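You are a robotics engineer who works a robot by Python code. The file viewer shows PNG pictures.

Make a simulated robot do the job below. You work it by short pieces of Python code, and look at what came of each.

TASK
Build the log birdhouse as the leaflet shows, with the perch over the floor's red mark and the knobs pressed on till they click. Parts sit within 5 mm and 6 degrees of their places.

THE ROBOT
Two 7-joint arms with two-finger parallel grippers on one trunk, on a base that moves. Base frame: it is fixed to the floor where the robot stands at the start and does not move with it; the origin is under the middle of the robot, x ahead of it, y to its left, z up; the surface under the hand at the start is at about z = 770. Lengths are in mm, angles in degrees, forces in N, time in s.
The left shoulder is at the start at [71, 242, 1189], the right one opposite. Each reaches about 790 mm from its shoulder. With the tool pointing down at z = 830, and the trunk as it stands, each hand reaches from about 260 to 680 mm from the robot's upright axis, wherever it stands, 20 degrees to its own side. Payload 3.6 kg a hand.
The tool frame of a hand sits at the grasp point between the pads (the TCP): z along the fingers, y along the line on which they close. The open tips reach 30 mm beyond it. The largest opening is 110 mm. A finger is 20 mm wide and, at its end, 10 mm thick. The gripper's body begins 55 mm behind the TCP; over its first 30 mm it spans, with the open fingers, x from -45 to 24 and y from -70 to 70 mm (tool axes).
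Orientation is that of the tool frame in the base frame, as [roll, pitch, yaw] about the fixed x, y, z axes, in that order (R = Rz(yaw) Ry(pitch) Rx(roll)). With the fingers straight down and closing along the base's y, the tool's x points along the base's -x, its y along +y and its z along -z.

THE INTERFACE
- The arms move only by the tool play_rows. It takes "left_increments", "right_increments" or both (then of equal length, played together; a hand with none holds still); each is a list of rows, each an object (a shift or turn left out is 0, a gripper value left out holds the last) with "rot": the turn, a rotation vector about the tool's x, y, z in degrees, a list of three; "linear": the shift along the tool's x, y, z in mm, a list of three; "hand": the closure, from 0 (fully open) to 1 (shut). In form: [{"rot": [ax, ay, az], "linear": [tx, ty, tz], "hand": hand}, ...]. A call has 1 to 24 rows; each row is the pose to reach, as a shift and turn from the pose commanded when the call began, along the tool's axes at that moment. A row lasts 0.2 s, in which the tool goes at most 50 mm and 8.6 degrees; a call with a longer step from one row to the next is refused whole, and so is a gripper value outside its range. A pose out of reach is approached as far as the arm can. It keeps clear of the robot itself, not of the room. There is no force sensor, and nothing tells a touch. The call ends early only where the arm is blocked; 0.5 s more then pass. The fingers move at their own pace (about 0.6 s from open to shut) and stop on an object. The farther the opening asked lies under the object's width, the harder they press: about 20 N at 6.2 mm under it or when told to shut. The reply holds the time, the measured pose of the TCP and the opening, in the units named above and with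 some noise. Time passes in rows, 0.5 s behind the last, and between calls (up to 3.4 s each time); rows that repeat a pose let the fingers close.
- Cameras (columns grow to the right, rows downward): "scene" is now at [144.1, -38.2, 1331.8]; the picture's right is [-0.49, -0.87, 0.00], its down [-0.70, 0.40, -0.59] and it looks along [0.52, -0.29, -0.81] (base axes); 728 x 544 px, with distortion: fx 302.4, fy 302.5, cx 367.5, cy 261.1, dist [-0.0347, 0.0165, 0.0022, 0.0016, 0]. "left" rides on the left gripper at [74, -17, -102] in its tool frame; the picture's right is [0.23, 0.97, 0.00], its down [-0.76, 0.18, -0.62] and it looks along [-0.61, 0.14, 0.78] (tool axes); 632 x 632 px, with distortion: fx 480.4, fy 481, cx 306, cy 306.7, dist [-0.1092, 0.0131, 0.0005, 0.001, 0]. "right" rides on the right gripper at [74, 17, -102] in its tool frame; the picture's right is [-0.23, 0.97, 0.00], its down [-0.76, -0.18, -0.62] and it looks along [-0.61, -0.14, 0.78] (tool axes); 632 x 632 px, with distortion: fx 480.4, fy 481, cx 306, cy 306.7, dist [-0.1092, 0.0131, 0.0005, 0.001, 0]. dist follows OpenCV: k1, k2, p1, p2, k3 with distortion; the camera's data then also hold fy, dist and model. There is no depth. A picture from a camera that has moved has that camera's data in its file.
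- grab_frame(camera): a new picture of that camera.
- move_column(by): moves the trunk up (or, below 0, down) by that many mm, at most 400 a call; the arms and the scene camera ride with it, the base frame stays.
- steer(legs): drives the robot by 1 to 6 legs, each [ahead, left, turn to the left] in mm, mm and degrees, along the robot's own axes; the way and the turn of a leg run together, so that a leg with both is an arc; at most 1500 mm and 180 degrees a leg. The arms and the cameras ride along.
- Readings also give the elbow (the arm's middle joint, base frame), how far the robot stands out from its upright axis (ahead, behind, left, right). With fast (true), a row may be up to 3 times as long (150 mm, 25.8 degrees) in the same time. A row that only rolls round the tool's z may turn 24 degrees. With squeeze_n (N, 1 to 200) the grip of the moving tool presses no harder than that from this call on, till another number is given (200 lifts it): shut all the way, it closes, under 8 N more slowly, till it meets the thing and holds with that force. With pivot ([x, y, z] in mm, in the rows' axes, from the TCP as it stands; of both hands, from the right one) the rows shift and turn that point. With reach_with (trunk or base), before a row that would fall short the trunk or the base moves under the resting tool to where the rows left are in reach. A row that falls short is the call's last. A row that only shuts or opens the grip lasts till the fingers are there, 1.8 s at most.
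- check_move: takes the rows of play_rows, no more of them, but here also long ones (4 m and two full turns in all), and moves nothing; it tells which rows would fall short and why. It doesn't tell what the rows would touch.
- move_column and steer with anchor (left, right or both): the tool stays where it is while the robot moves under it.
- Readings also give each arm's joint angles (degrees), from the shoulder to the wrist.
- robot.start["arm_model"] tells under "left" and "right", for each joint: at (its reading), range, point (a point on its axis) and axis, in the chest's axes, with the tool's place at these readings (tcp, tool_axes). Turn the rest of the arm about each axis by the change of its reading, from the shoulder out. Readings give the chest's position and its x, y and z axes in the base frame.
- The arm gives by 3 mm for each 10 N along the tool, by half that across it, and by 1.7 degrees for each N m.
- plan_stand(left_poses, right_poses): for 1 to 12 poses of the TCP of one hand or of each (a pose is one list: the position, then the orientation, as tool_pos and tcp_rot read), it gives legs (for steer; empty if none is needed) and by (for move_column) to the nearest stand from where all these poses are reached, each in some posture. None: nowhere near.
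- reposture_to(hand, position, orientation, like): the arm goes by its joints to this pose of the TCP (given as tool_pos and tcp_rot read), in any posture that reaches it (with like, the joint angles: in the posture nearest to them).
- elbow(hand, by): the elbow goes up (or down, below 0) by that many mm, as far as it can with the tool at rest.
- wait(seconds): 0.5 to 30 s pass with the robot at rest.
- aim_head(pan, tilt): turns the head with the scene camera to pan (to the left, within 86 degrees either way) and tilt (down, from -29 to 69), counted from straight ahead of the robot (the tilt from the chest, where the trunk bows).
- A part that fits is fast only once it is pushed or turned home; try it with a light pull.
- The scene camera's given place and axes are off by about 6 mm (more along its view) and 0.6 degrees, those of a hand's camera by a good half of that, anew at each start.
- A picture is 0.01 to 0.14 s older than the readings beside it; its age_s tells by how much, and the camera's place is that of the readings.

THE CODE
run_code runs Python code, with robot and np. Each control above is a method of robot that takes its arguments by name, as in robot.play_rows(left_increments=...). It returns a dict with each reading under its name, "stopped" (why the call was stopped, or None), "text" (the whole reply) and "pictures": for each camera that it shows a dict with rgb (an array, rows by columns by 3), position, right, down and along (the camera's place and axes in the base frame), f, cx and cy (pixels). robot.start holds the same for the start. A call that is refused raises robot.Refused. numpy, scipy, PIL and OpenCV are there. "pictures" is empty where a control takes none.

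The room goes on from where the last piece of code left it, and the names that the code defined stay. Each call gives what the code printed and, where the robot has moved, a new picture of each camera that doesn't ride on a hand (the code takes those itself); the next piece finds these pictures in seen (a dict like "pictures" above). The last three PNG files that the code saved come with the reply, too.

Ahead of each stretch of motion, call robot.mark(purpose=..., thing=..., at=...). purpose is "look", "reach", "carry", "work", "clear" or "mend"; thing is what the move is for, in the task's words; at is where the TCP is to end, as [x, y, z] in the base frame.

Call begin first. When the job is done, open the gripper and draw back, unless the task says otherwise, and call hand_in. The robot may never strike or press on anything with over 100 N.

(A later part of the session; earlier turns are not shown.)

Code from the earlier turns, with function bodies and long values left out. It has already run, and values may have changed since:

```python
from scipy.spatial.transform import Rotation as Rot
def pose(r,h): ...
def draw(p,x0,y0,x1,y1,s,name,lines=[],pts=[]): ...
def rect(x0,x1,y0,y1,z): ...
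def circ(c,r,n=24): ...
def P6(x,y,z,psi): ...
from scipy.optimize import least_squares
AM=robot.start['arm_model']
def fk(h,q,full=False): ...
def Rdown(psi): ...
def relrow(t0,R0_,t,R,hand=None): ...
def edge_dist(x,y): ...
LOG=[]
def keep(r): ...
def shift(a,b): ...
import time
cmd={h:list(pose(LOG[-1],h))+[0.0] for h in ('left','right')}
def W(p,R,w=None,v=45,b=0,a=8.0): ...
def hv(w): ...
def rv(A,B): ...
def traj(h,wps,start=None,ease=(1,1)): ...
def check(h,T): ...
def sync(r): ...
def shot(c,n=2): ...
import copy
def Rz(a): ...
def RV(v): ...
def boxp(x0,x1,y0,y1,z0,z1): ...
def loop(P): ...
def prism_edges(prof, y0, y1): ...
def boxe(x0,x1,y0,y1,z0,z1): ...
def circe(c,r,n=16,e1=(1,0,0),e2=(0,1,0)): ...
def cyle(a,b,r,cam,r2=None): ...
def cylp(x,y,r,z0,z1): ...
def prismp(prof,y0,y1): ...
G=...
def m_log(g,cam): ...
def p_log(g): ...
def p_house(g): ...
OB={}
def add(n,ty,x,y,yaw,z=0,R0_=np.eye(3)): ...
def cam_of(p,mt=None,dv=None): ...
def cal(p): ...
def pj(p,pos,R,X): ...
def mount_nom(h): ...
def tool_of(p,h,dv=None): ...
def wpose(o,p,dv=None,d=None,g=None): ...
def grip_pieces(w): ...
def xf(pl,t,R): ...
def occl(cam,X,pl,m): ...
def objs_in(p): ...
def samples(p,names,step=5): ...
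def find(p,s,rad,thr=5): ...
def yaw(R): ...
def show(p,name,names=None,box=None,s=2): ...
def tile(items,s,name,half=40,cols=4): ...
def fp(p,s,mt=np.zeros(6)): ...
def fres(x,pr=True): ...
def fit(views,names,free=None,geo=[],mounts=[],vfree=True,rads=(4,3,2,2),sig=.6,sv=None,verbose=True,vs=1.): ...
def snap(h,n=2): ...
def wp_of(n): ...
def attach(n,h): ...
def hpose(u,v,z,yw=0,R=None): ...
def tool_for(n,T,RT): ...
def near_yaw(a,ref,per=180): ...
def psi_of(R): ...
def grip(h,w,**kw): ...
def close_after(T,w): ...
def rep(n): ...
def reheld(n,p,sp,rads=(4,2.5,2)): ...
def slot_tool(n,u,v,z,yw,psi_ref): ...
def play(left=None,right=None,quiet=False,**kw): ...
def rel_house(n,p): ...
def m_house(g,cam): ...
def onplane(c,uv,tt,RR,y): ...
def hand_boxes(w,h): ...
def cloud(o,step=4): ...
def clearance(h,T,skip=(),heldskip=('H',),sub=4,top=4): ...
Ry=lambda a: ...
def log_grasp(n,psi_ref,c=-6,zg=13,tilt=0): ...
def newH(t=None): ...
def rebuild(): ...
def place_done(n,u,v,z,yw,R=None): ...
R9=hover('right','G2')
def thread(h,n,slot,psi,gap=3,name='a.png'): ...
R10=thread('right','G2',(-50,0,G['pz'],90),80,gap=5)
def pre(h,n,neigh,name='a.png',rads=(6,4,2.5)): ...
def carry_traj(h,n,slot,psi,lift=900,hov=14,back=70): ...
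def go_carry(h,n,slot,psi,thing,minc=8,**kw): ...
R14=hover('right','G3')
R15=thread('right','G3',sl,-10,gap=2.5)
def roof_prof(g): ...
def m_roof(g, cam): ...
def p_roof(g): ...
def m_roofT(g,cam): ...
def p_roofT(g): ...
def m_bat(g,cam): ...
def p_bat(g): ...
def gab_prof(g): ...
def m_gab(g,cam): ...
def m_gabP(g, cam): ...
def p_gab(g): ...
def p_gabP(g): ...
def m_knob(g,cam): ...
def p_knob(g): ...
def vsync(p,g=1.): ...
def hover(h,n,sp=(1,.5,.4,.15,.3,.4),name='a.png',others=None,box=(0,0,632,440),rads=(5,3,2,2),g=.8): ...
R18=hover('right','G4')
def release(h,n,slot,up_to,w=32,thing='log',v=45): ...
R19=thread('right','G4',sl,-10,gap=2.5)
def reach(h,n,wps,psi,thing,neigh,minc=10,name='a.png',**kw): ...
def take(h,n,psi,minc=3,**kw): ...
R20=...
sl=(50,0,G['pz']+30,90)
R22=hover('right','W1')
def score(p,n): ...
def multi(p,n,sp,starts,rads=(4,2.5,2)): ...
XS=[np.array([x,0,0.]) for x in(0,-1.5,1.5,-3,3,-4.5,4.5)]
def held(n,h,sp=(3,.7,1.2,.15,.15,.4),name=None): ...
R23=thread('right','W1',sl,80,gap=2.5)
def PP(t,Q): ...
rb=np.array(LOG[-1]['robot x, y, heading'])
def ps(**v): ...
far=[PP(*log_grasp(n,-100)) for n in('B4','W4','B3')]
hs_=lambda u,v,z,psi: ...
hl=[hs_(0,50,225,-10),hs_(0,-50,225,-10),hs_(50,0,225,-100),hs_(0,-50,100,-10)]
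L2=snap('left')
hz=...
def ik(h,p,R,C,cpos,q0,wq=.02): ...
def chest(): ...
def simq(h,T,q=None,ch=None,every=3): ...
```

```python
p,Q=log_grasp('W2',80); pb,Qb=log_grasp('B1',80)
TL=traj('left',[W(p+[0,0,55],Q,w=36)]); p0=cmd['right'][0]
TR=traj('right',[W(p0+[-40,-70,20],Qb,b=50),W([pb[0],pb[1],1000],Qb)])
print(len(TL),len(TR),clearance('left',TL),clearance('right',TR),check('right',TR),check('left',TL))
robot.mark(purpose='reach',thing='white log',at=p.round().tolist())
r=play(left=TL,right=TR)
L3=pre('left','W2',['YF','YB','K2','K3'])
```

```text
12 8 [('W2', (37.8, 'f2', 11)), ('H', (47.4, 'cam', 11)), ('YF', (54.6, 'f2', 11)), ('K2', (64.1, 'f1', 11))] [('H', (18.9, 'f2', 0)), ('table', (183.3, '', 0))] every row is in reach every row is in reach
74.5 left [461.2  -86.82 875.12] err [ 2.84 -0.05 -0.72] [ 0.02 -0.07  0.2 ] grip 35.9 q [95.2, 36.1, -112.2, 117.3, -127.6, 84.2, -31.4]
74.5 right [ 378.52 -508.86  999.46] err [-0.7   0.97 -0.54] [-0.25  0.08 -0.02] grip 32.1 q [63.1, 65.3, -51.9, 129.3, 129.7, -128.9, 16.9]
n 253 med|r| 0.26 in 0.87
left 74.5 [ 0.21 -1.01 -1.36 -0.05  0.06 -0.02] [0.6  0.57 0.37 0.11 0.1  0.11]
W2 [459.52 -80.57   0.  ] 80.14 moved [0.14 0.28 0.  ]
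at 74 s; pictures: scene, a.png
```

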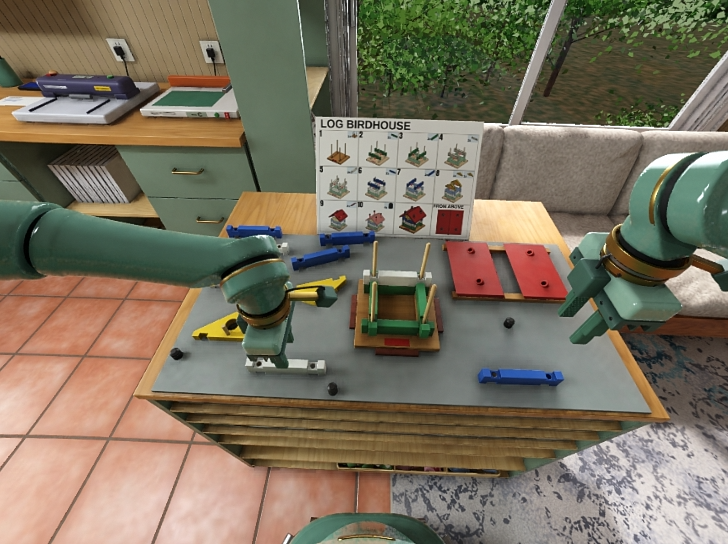

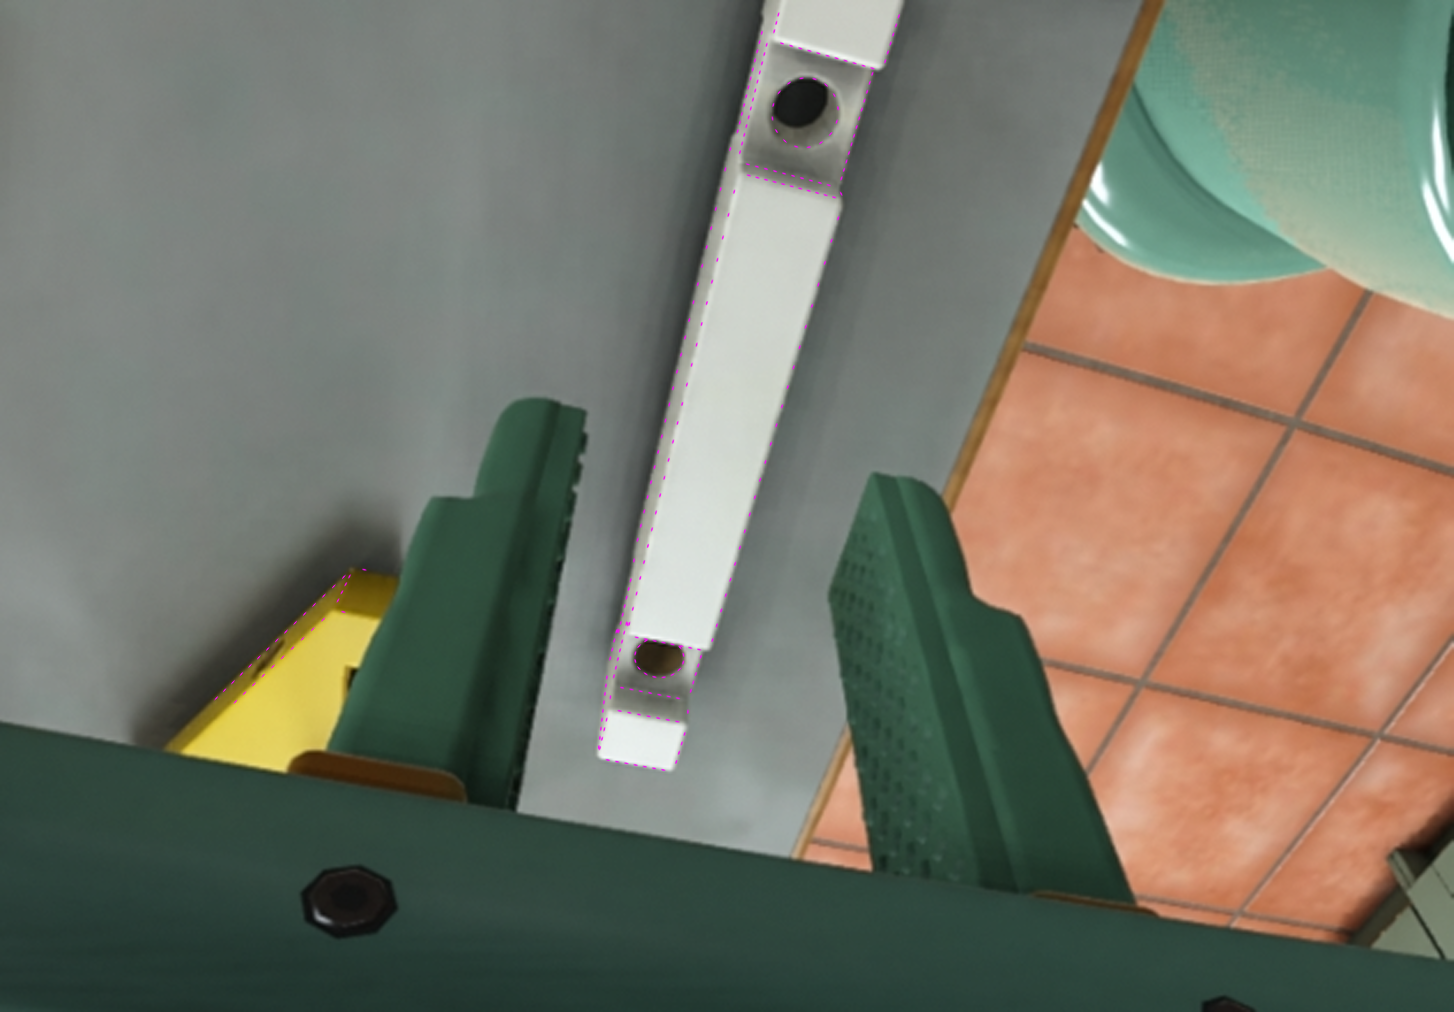

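```python
L4=take('left','W2',80)
sl=(-50,0,G['pz']+30,90)
go_carry('left','W2',sl,80,'white log',lift=990,back=30)
L5=hover('left','W2')
```

```text
4 [ -2.84   1.43 -52.87] [('W2', (10.0, 'f3', 3)), ('table', (13.0, '', 3)), ('H', (47.1, 'cam', 0)), ('YF', (53.9, 'f4', 3))]
76.1 left [458.41 -88.3  821.32] err [-0.08 -1.81  0.48] [-0.22  0.04 -0.26] grip 15.2 q [89.5, 34.1, -115.5, 112.9, -131.6, 78.3, -29.2]
scores [0.77, 0.72, 0.61, 0.56, 0.56, 0.53, 0.49]
W2 in hand [-7.19 -0.34 42.52] [179.95  -0.02 179.77] sd [0.21 0.11 0.53 0.13 0.15 0.1 ]
11 every row is in reach [('H', (14.0, '*W22', 10)), ('table', (17.6, '', 0)), ('K2', (19.2, '*W20', 0)), ('YF', (45.9, '*W22', 1))]
79.2 left [ 502.83 -306.03 1002.08] err [-1.23  0.28  1.93] [-0.13  0.12 -0.35] grip 15.2 q [106.3, -2.6, -101.9, 76.8, -108.2, 97.2, -44.7]
n 174 med|r| 0.16 in 0.89
left 79.2 [-0.68 -0.6  -0.49 -0.09  0.   -0.  ] [0.51 0.56 0.57 0.07 0.07 0.09]
n 132 med|r| 0.31 in 0.63
W2 in hand [-7.42 -0.59 42.96] [-179.93    0.2   179.71] sd [0.19 0.11 0.33 0.14 0.27 0.1 ]
rel [-51.98  -0.09 180.64] [ 0.21  0.02 89.69]
H [ 555.15 -309.18    0.  ] -10.55
at 79 s; pictures: scene, a.png
```

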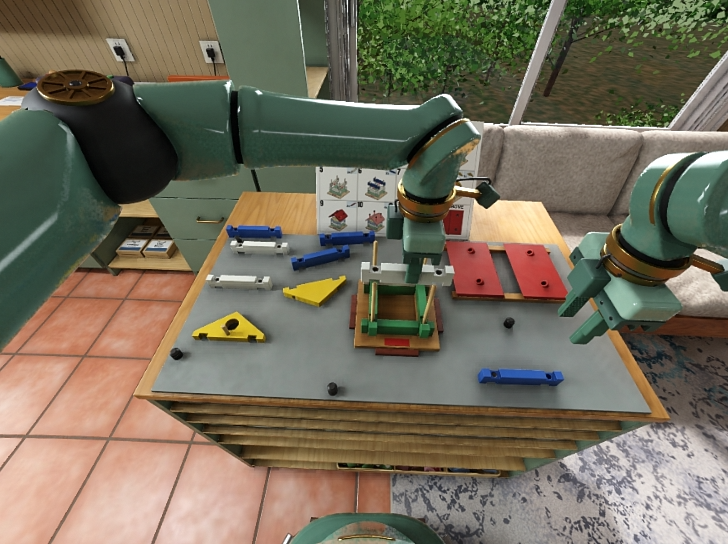

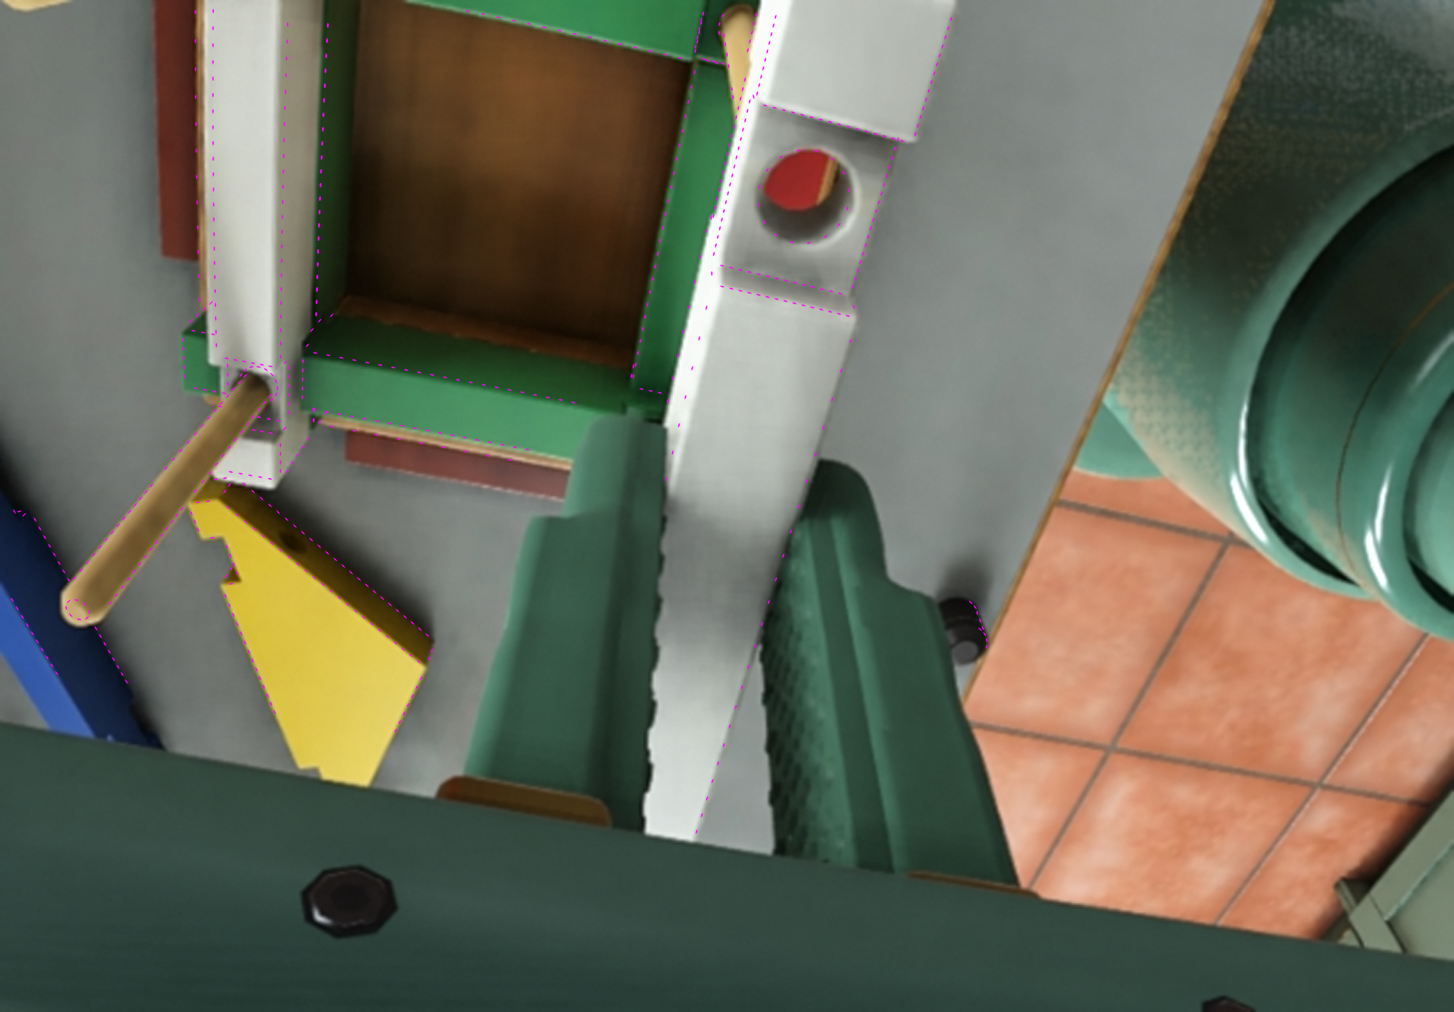

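```python
def check_built(views,names,rads=(5,3,2,2),sp=(1,1,5,2,2,1),start=(0,0,0)):
    out={}
    for n in names:
        o=copy.deepcopy(OB[n]); o['mode']='free'; o['t0']=o['t'].copy(); o['R0']=o['R'].copy(); o['sp']=list(sp); o['t']=o['t']+start; out[n]=o
    vs=[]
    for p in views:
        q=dict(p); q['objs']=dict(p['objs']); q['objs'].update({n:o for n,o in out.items() if n in p['objs'] and p['objs'][n].get('built')}); vs.append(q)
    for n in names:
        v_=[q for q in vs if q['objs'].get(n) is out[n]]
        fit(v_,[n],vfree=False,rads=rads,verbose=0); o=out[n]; T0,Q0=OB['H']['t'],OB['H']['R']
        print(n,Q0.T@(o['t']-T0),Rot.from_matrix(Q0.T@o['R']).as_euler('xyz',degrees=True),'sd',o['sd'])
    return vs
S8=snap('scene',3); fit([S8],['H','W3','W4','B1','B2','B3','B4','YF','YB','RA','RB'],free=[],rads=(2,2),verbose=2)
R24=snap('right'); fit([R24],['H','B1','K1','T1','RA'],free=[],rads=(4,3,2),verbose=2)
vs=check_built([L5,S8,R24,R20,R22,R23],['G1','G2','G3','G4','W1'])
show(vs[0],'a.png',box=(0,0,400,300),s=3.5); show(vs[2],'b.png',box=(0,0,632,440),s=2.3)
```

```text
n 773 med|r| 0.23 in 0.84
scene 79.2 [-0.11 -0.05 -0.16  0.01  0.01 -0.  ] [0.7  0.76 0.73 0.06 0.06 0.05]
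n 342 med|r| 0.35 in 0.73
right 79.2 [ 1.32 -0.46  0.12 -0.02 -0.04 -0.05] [0.32 0.36 0.33 0.06 0.06 0.04]
G1 [50.29 -0.19 16.56] [-1.41 -0.84 90.16] sd [0.17 0.51 0.74 0.75 0.38 0.2 ]
G2 [-51.06   0.95  10.9 ] [-0.14 -0.01 90.17] sd [0.34 0.14 0.15 0.23 0.65 0.13]
G3 [-0.78 49.38 28.27] [-1.    0.19  0.05] sd [0.14 0.22 0.34 0.31 0.55 0.28]
G4 [ -0.89 -49.75  24.6 ] [-0.2   0.99 -0.26] sd [0.22 0.23 0.53 0.46 0.44 0.11]
W1 [50.1   0.29 45.69] [-0.03 -0.45 90.05] sd [0.58 0.48 1.04 0.48 0.71 0.2 ]
at 79 s; pictures: a.png, b.png
```

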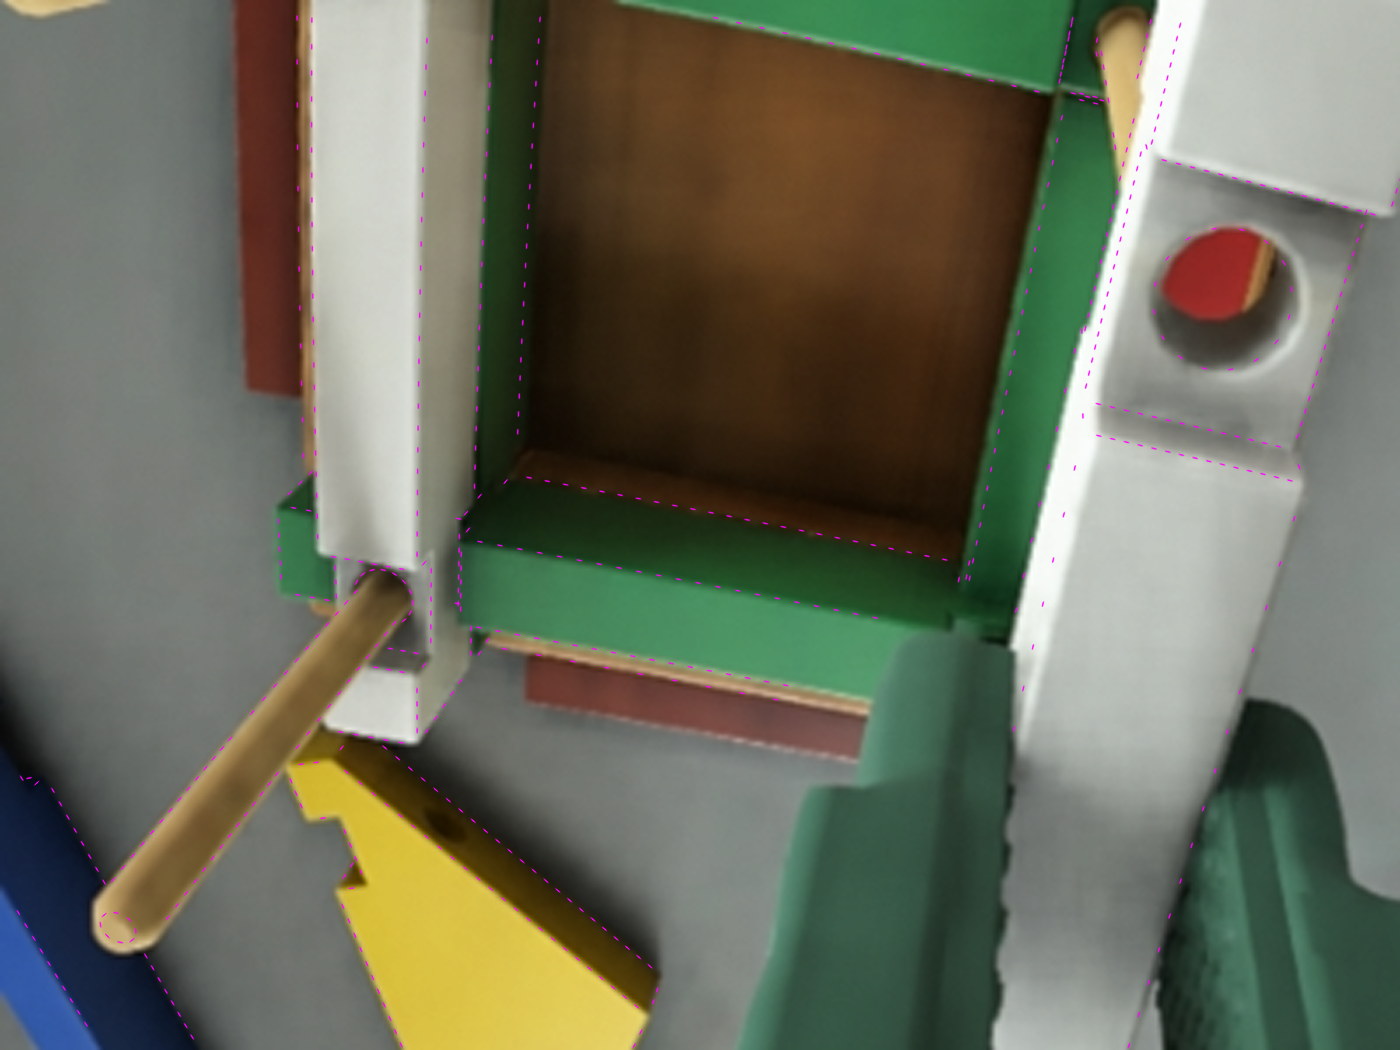

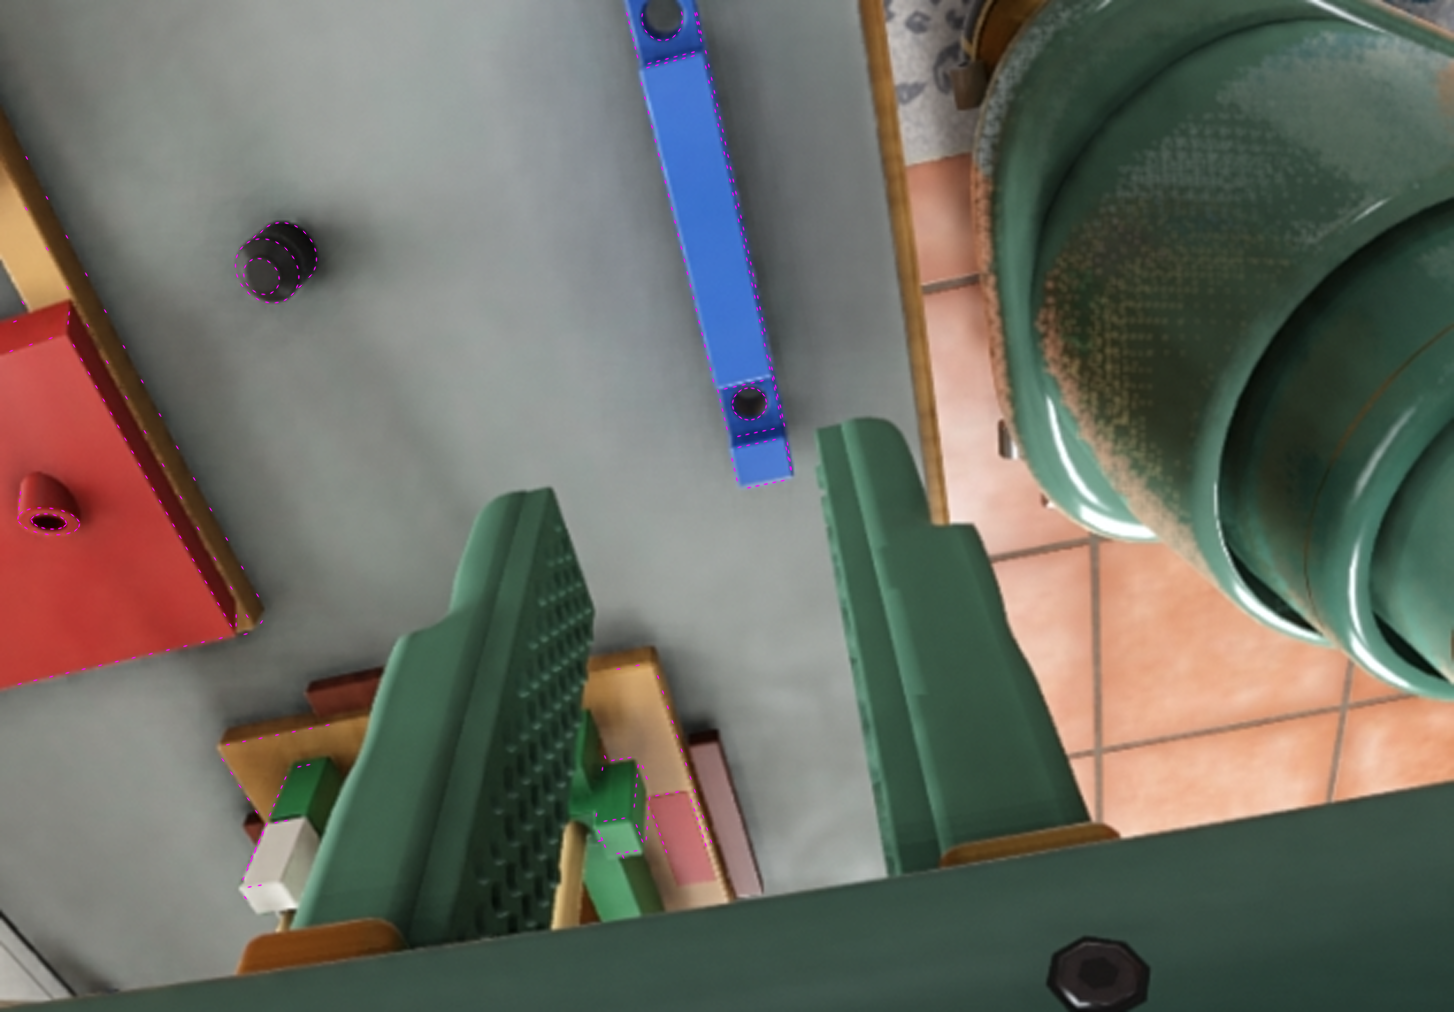

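```python
L6=thread('left','W2',sl,80,gap=3)
L7=snap('left'); show(L7,'b.png',box=(0,0,632,440),s=2.3)
```

```text
80.6 left [ 504.81 -308.04  961.22] err [ 0.82 -0.99  0.59] [ 0.   -0.32  0.34] grip 15.2 q [101.9, -3.0, -104.0, 76.1, -110.6, 93.1, -42.1]
n 122 med|r| 0.13 in 0.9
left 80.6 [-0.22 -0.37 -0.48 -0.04  0.05 -0.01] [0.51 0.56 0.61 0.08 0.08 0.09]
n 122 med|r| 0.15 in 0.8
W2 in hand [-8.08 -0.31 43.93] [-179.8     0.93  179.85] sd [0.41 0.14 0.63 0.21 0.69 0.15]
rel [-49.72  -0.97 138.9 ] [-0.15 -0.74 90.33]
H [ 555.55 -309.04    0.  ] -10.69
moved in hand 1.2 0.75 offset [ 0.56 -1.63  0.07]
[('G3', (1.1, '*W23', 4)), ('G4', (1.1, '*W23', 4))]
81.9 left [ 506.04 -305.74  866.72] err [1.64 1.06 1.7 ] [-0.01  0.13 -0.08] grip 15.2 q [91.3, -4.9, -108.8, 70.1, -114.5, 84.7, -41.1]
at 82 s; pictures: scene, a.png, b.png
```

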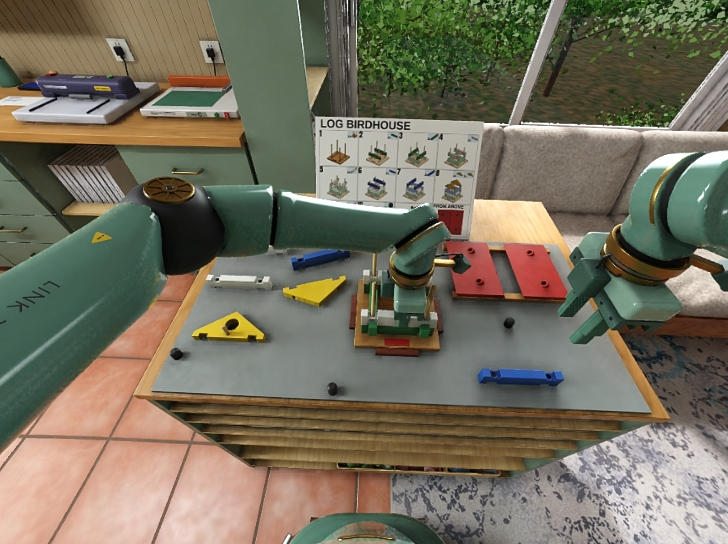

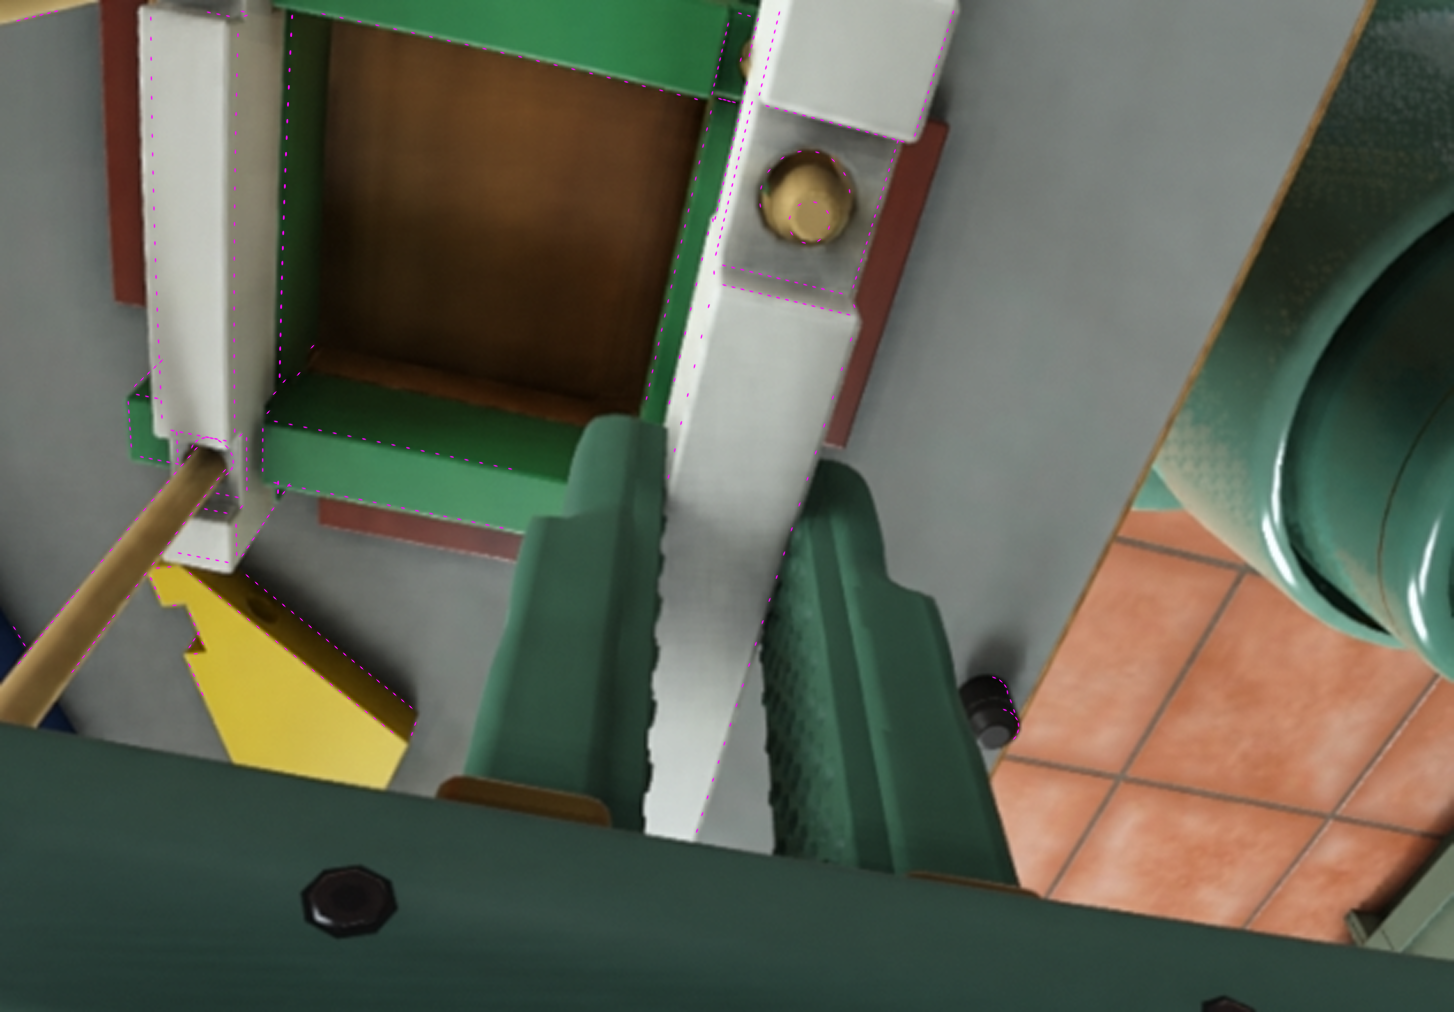

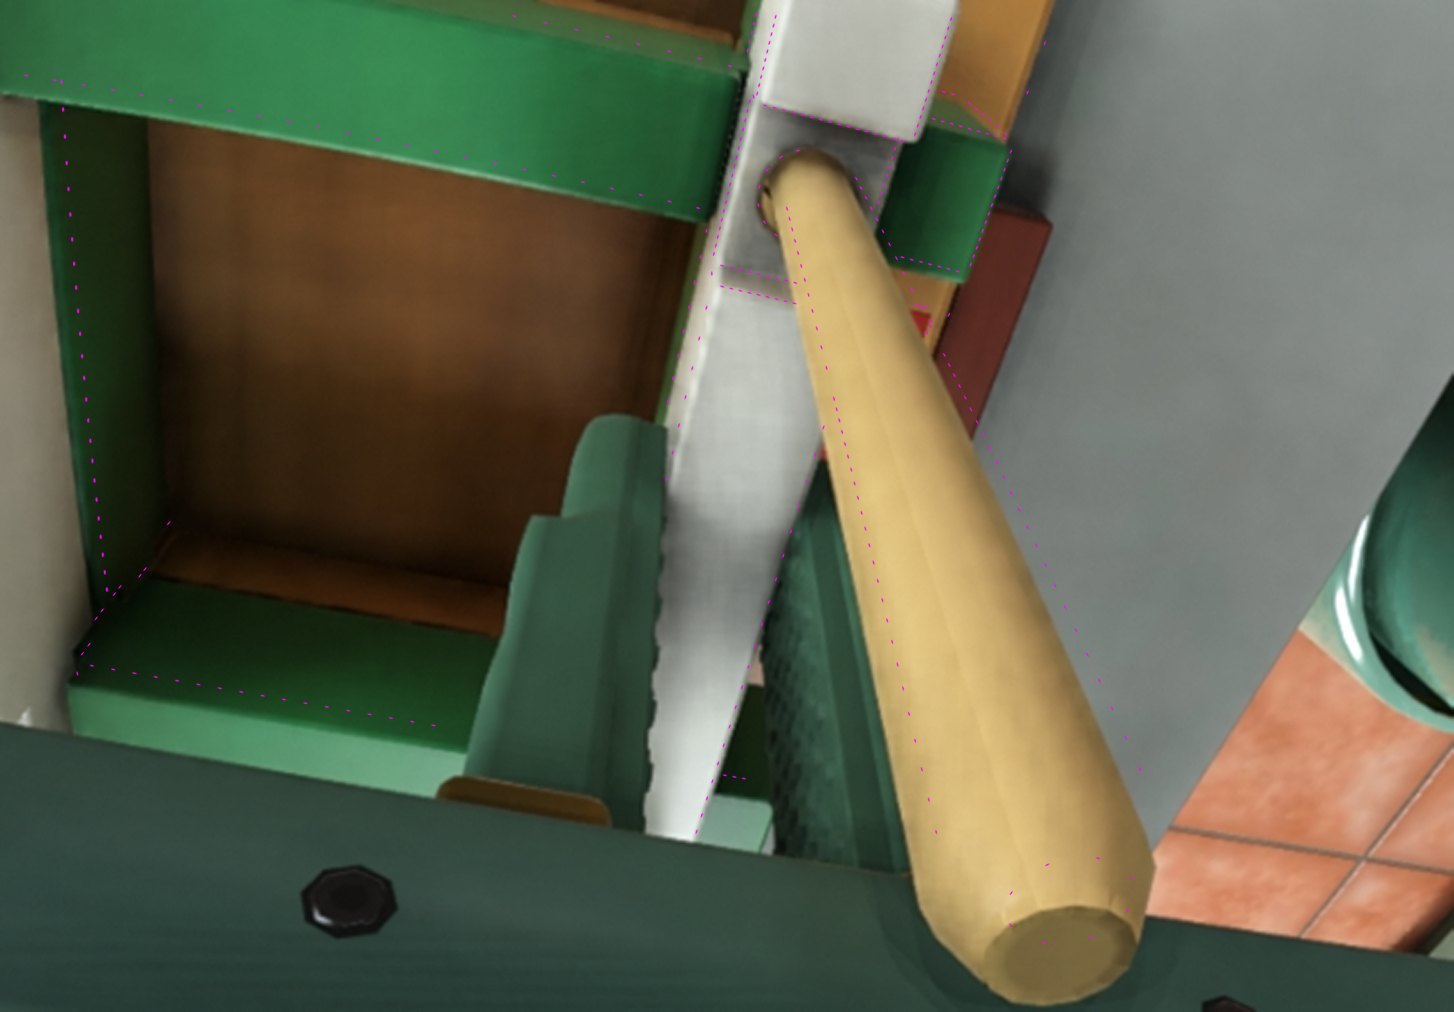

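```python
fit([L7],['H','G3','G4','G2'],free=[],rads=(10,7,4,3,2),verbose=2,vs=1.5); print(rel_house('W2',L7))
VB=[R9,R10,R14,R15,R18,R19,R20,R22,R23,L5,L6,L7]
# one free pose per built log, given in the house frame of each view
def level_scan(n,zs,views):
    out=[]
    for z in zs:
        tot=0;cnt=0
        for p in views:
            o=p['objs'].get(n)
            if o is None or not o.get('built'): continue
            best=0
            for du in(-.8,0,.8):
              for dv_ in(-.8,0,.8):
                Hh=p['objs']['H']; u,v,_,yw=OB[n]['slot'][:4]; q=dict(p); q['objs']=dict(p['objs']); q['objs'][n]=dict(o,t=Hh['t']+Hh['R']@[u+du,v+dv_,z],R=Hh['R']@Rz(yw))
                s=samples(q,[n]).get(n)
                if s is None: continue
                out.append((z,du,dv_,score(q,n)*len(s['f'])))
    out=np.array(out); res={}
    for z,a,b,s in out: res[(z,a,b)]=res.get((z,a,b),0)+s
    return [(z,round(max(v for k,v in res.items() if k[0]==z))) for z in zs]
t0=time.time()
print('G3',level_scan('G3',np.arange(25,30.1,1),[R18,R19,R22,R23,L5,L6,L7]))
print('W1',level_scan('W1',np.arange(41,47.1,1),[L5,L6,L7]))
print(time.time()-t0)
show(L7,'a.png',box=(0,0,632,440),s=2.3)
```

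```text
n 160 med|r| 1.0 in 0.38
left 81.9 [-1.12  0.25 -4.43 -0.21  0.08 -0.14] [0.12 0.22 0.24 0.08 0.06 0.1 ]
(array([-49.71,   0.85,  41.17]), array([ 0.16,  0.25, 89.78]))
G3 [(np.float64(25.0), 240), (np.float64(26.0), 285), (np.float64(27.0), 376), (np.float64(28.0), 426), (np.float64(29.0), 402), (np.float64(30.0), 297)]
W1 [(np.float64(41.0), 76), (np.float64(42.0), 154), (np.float64(43.0), 185), (np.float64(44.0), 185), (np.float64(45.0), 205), (np.float64(46.0), 204), (np.float64(47.0), 197)]
29.268442153930664
at 82 s; pictures: a.png
```

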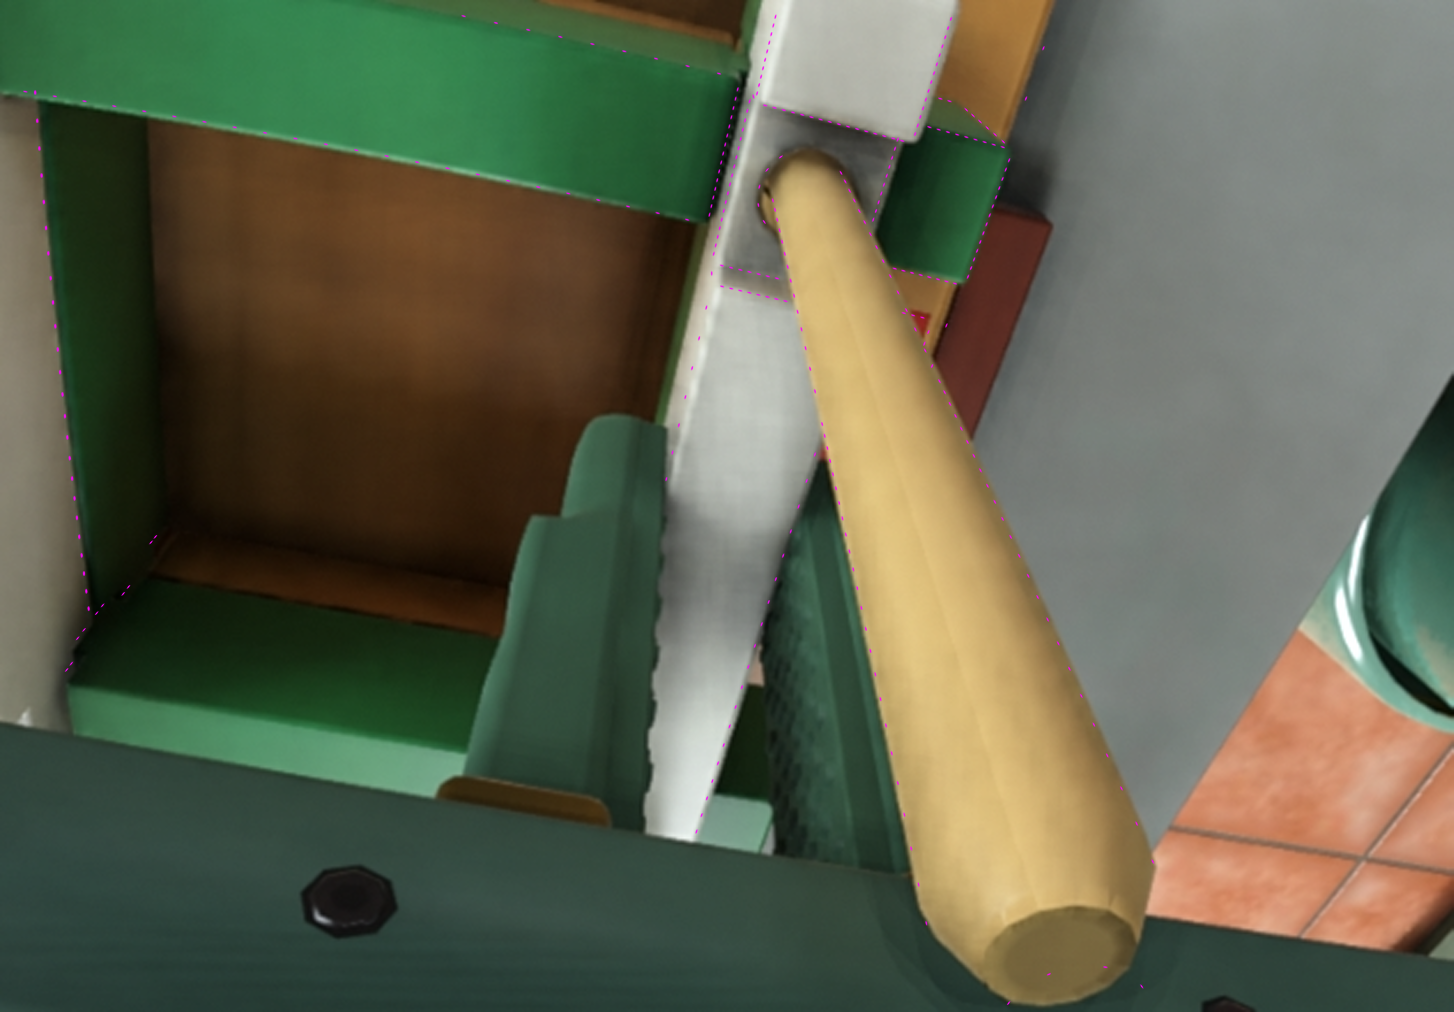

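```python
LV=lambda k:12+16*k
for n,k in dict(G1=0,G2=0,G3=1,G4=1,W1=2).items():
    u,v,z,yw=OB[n]['slot'][:4]; place_done(n,u,v,LV(k),yw)
L7['objs']=dict(OB); L7['dv']=np.zeros(6)
fit([L7],['H','G3','G4','G2'],free=[],rads=(10,7,4,3,2),verbose=2,vs=1.5); print(rel_house('W2',L7))
show(L7,'a.png',box=(0,0,632,440),s=2.3)
sl=(-50,0,LV(2),90)
r=release('left','W2',sl,992,thing='white log')
L8=hover('left',None,name='b.png')
vs=check_built([L8,L5,L6],['W1','W2'])
```

```text
n 201 med|r| 0.41 in 0.72
left 81.9 [-1.17 -0.18 -2.   -0.12 -0.03 -0.13] [0.08 0.18 0.12 0.06 0.04 0.07]
(array([-49.49,   0.66,  43.72]), array([ 0.07,  0.15, 89.8 ]))
83.8 left [ 505.07 -305.28  992.83] err [0.67 1.51 0.83] [ 0.3  -0.01 -0.14] grip 32.3 q [106.0, -2.7, -103.3, 76.6, -107.7, 95.4, -44.2]
n 263 med|r| 0.26 in 0.81
left 83.8 [-0.03 -0.43 -1.13 -0.09 -0.07 -0.01] [0.47 0.49 0.43 0.07 0.05 0.09]
H [ 555.  -309.1    0. ] -10.78
W1 [49.58 -0.58 47.4 ] [ 0.15  1.13 89.83] sd [0.31 0.35 0.77 0.44 0.2  0.16]
W2 [-49.25  -0.1   45.73] [-0.68  0.76 89.94] sd [0.14 0.64 1.28 0.85 0.43 0.13]
at 84 s; pictures: scene, a.png, b.png
```

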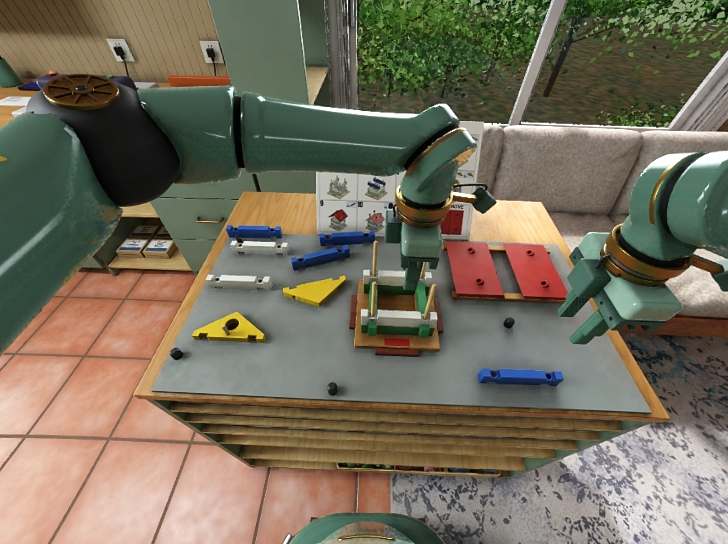

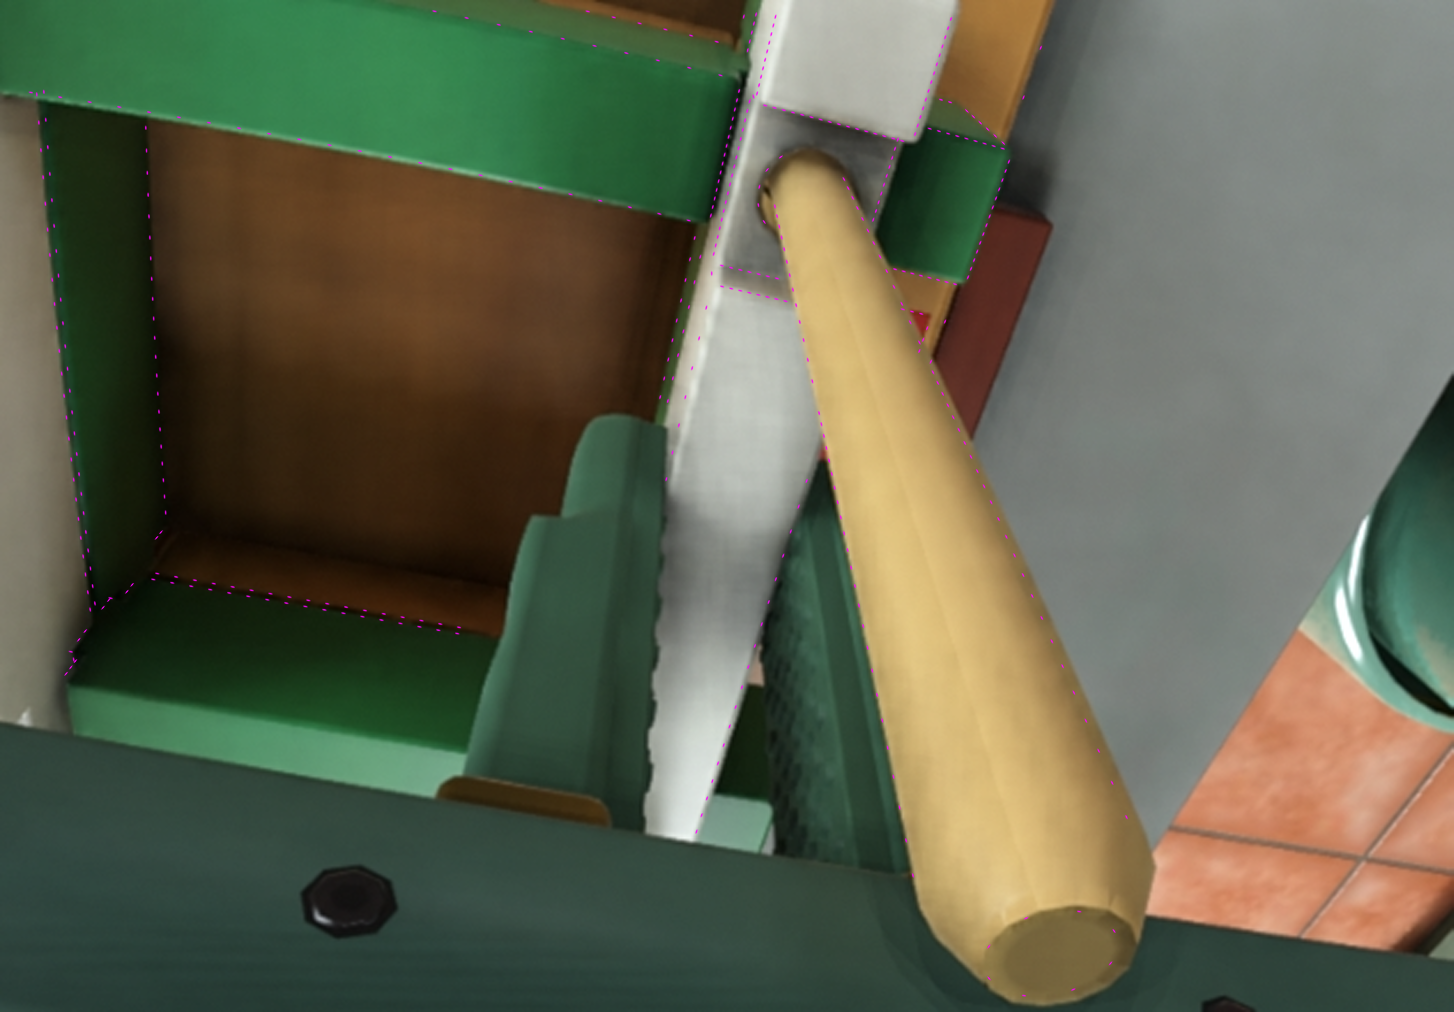

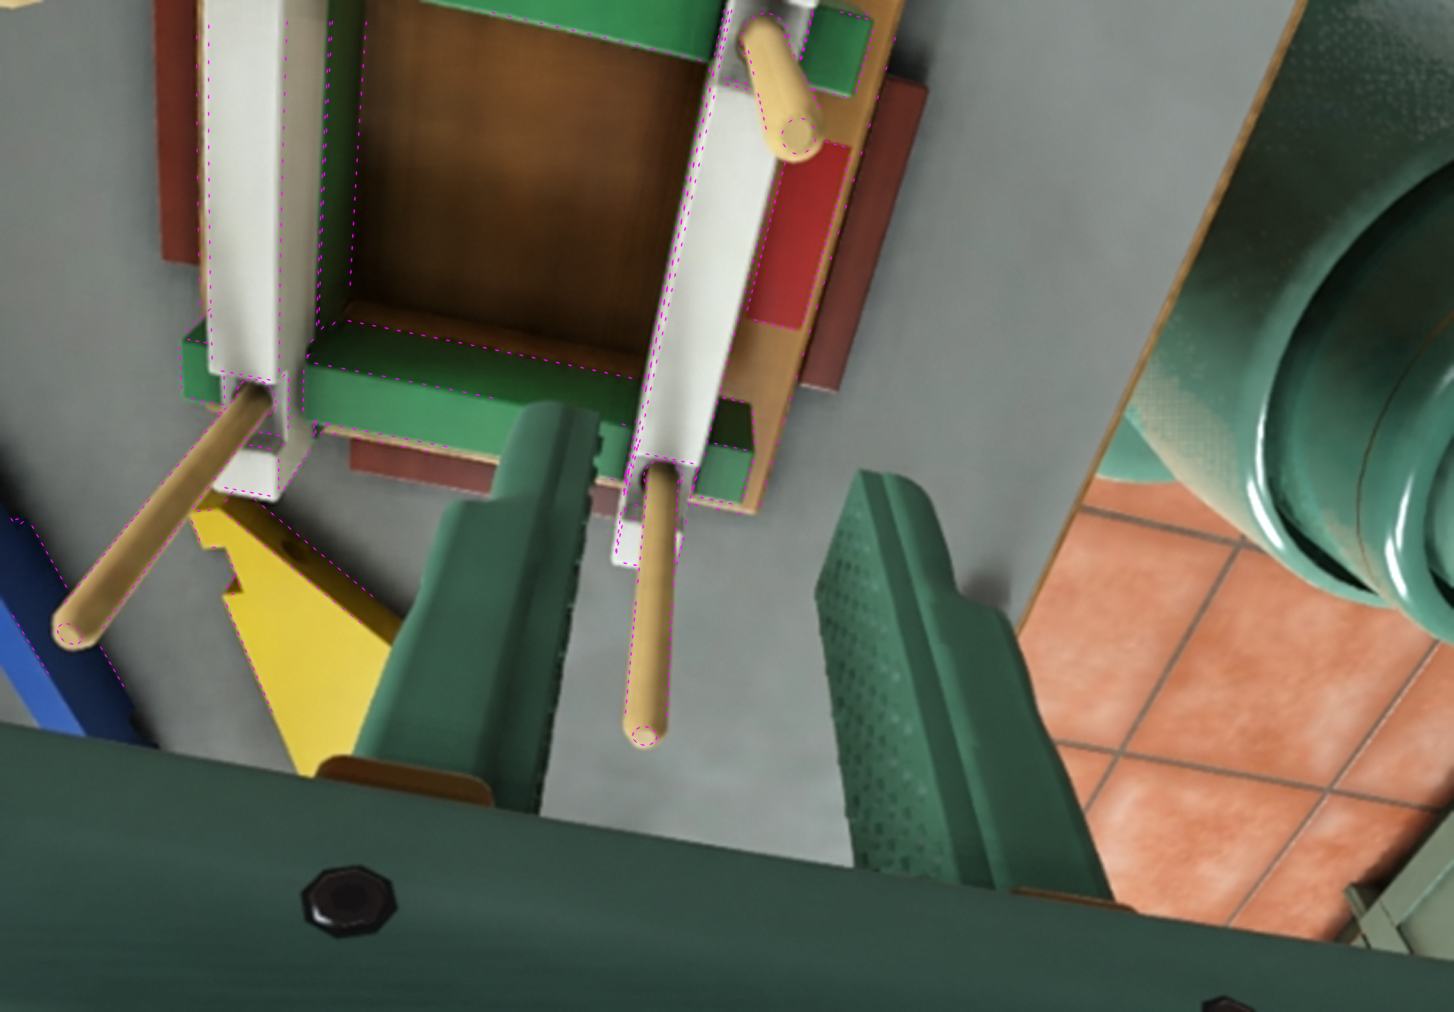

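```python
p3,Q3=log_grasp('W3',80); p0=cmd['left'][0]
TL=traj('left',[W(p0+[25,130,12],Q3,b=70),W([610,10,925],Q3,w=34)]); TR=traj('right',[W([pb[0],pb[1],905],Qb,v=15)])
print(len(TL),len(TR),clearance('left',TL),check('left',TL),check('right',TR))
robot.mark(purpose='reach',thing='white log',at=p3.round().tolist())
r=play(left=TL,right=TR)
def leg_to(x,y,hd):
    x0,y0,h0=LOG[-1]['robot x, y, heading']; d=Rz(-(h0+(hd-h0)/2))@[x-x0,y-y0,0]; k=1/np.sinc((hd-h0)/360)
    return [round(float(d[0]*k),1),round(float(d[1]*k),1),round(float(hd-h0),1)]
leg=leg_to(88,-155,-31); print(leg,edge_dist(88,-155))
r=keep(robot.steer(legs=[leg],anchor='both')); print(r['text'])
```

```text
9 8 [('H', (20.8, 'f2', 0)), ('YF', (70.2, 'f1', 8)), ('W3', (87.0, 'f2', 8)), ('B2', (87.8, 'f2', 8))] every row is in reach every row is in reach
86.1 left [608.89  12.91 926.48] err [-1.11  2.91  1.48] [-0.01 -0.05 -0.33] grip 33.2 q [103.4, 43.6, -112.3, 91.2, -111.5, 85.9, -70.9]
86.1 right [ 380.05 -507.81  905.4 ] err [0.82 2.02 0.4 ] [-0.12 -0.08  0.02] grip 32.1 q [44.3, 61.6, -49.2, 125.4, 106.5, -117.3, 5.2]
[19.5, 38.4, -22.3] 302.757
time: 90.2
left_tool_pos: [607.1, 16.5, 924.9]
left_tcp_rot: [179.9, -0.1, -100.0]
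left_grip_width: 33.2
left_joint angles: [108.0, 82.8, -115.7, 121.6, -125.1, 91.9, -57.3]
left_elbow: [485.1, 246.9, 1189.7]
right_tool_pos: [381.3, -509.0, 905.9]
right_tcp_rot: [-179.9, -0.3, -100.4]
right_grip_width: 32.1
right_joint angles: [57.1, 36.3, -58.0, 110.4, 109.3, -131.1, -1.1]
right_elbow: [121.9, -649.1, 1029.6]
trunk travel left (down, up): [-307.0, 456.0]
robot x, y, heading: [89.7, -155.9, -30.3]
stands out: [492.0, 326.0, 635.0, 462.0]
chest position: [132.9, -159.9, 1195.9]
chest axes: [[0.853, -0.505, -0.1317], [0.5074, 0.8615, -0.0169], [0.122, -0.0524, 0.9912]]
head pan, tilt: [0.0, 47.9]
at 90 s; pictures: scene
```

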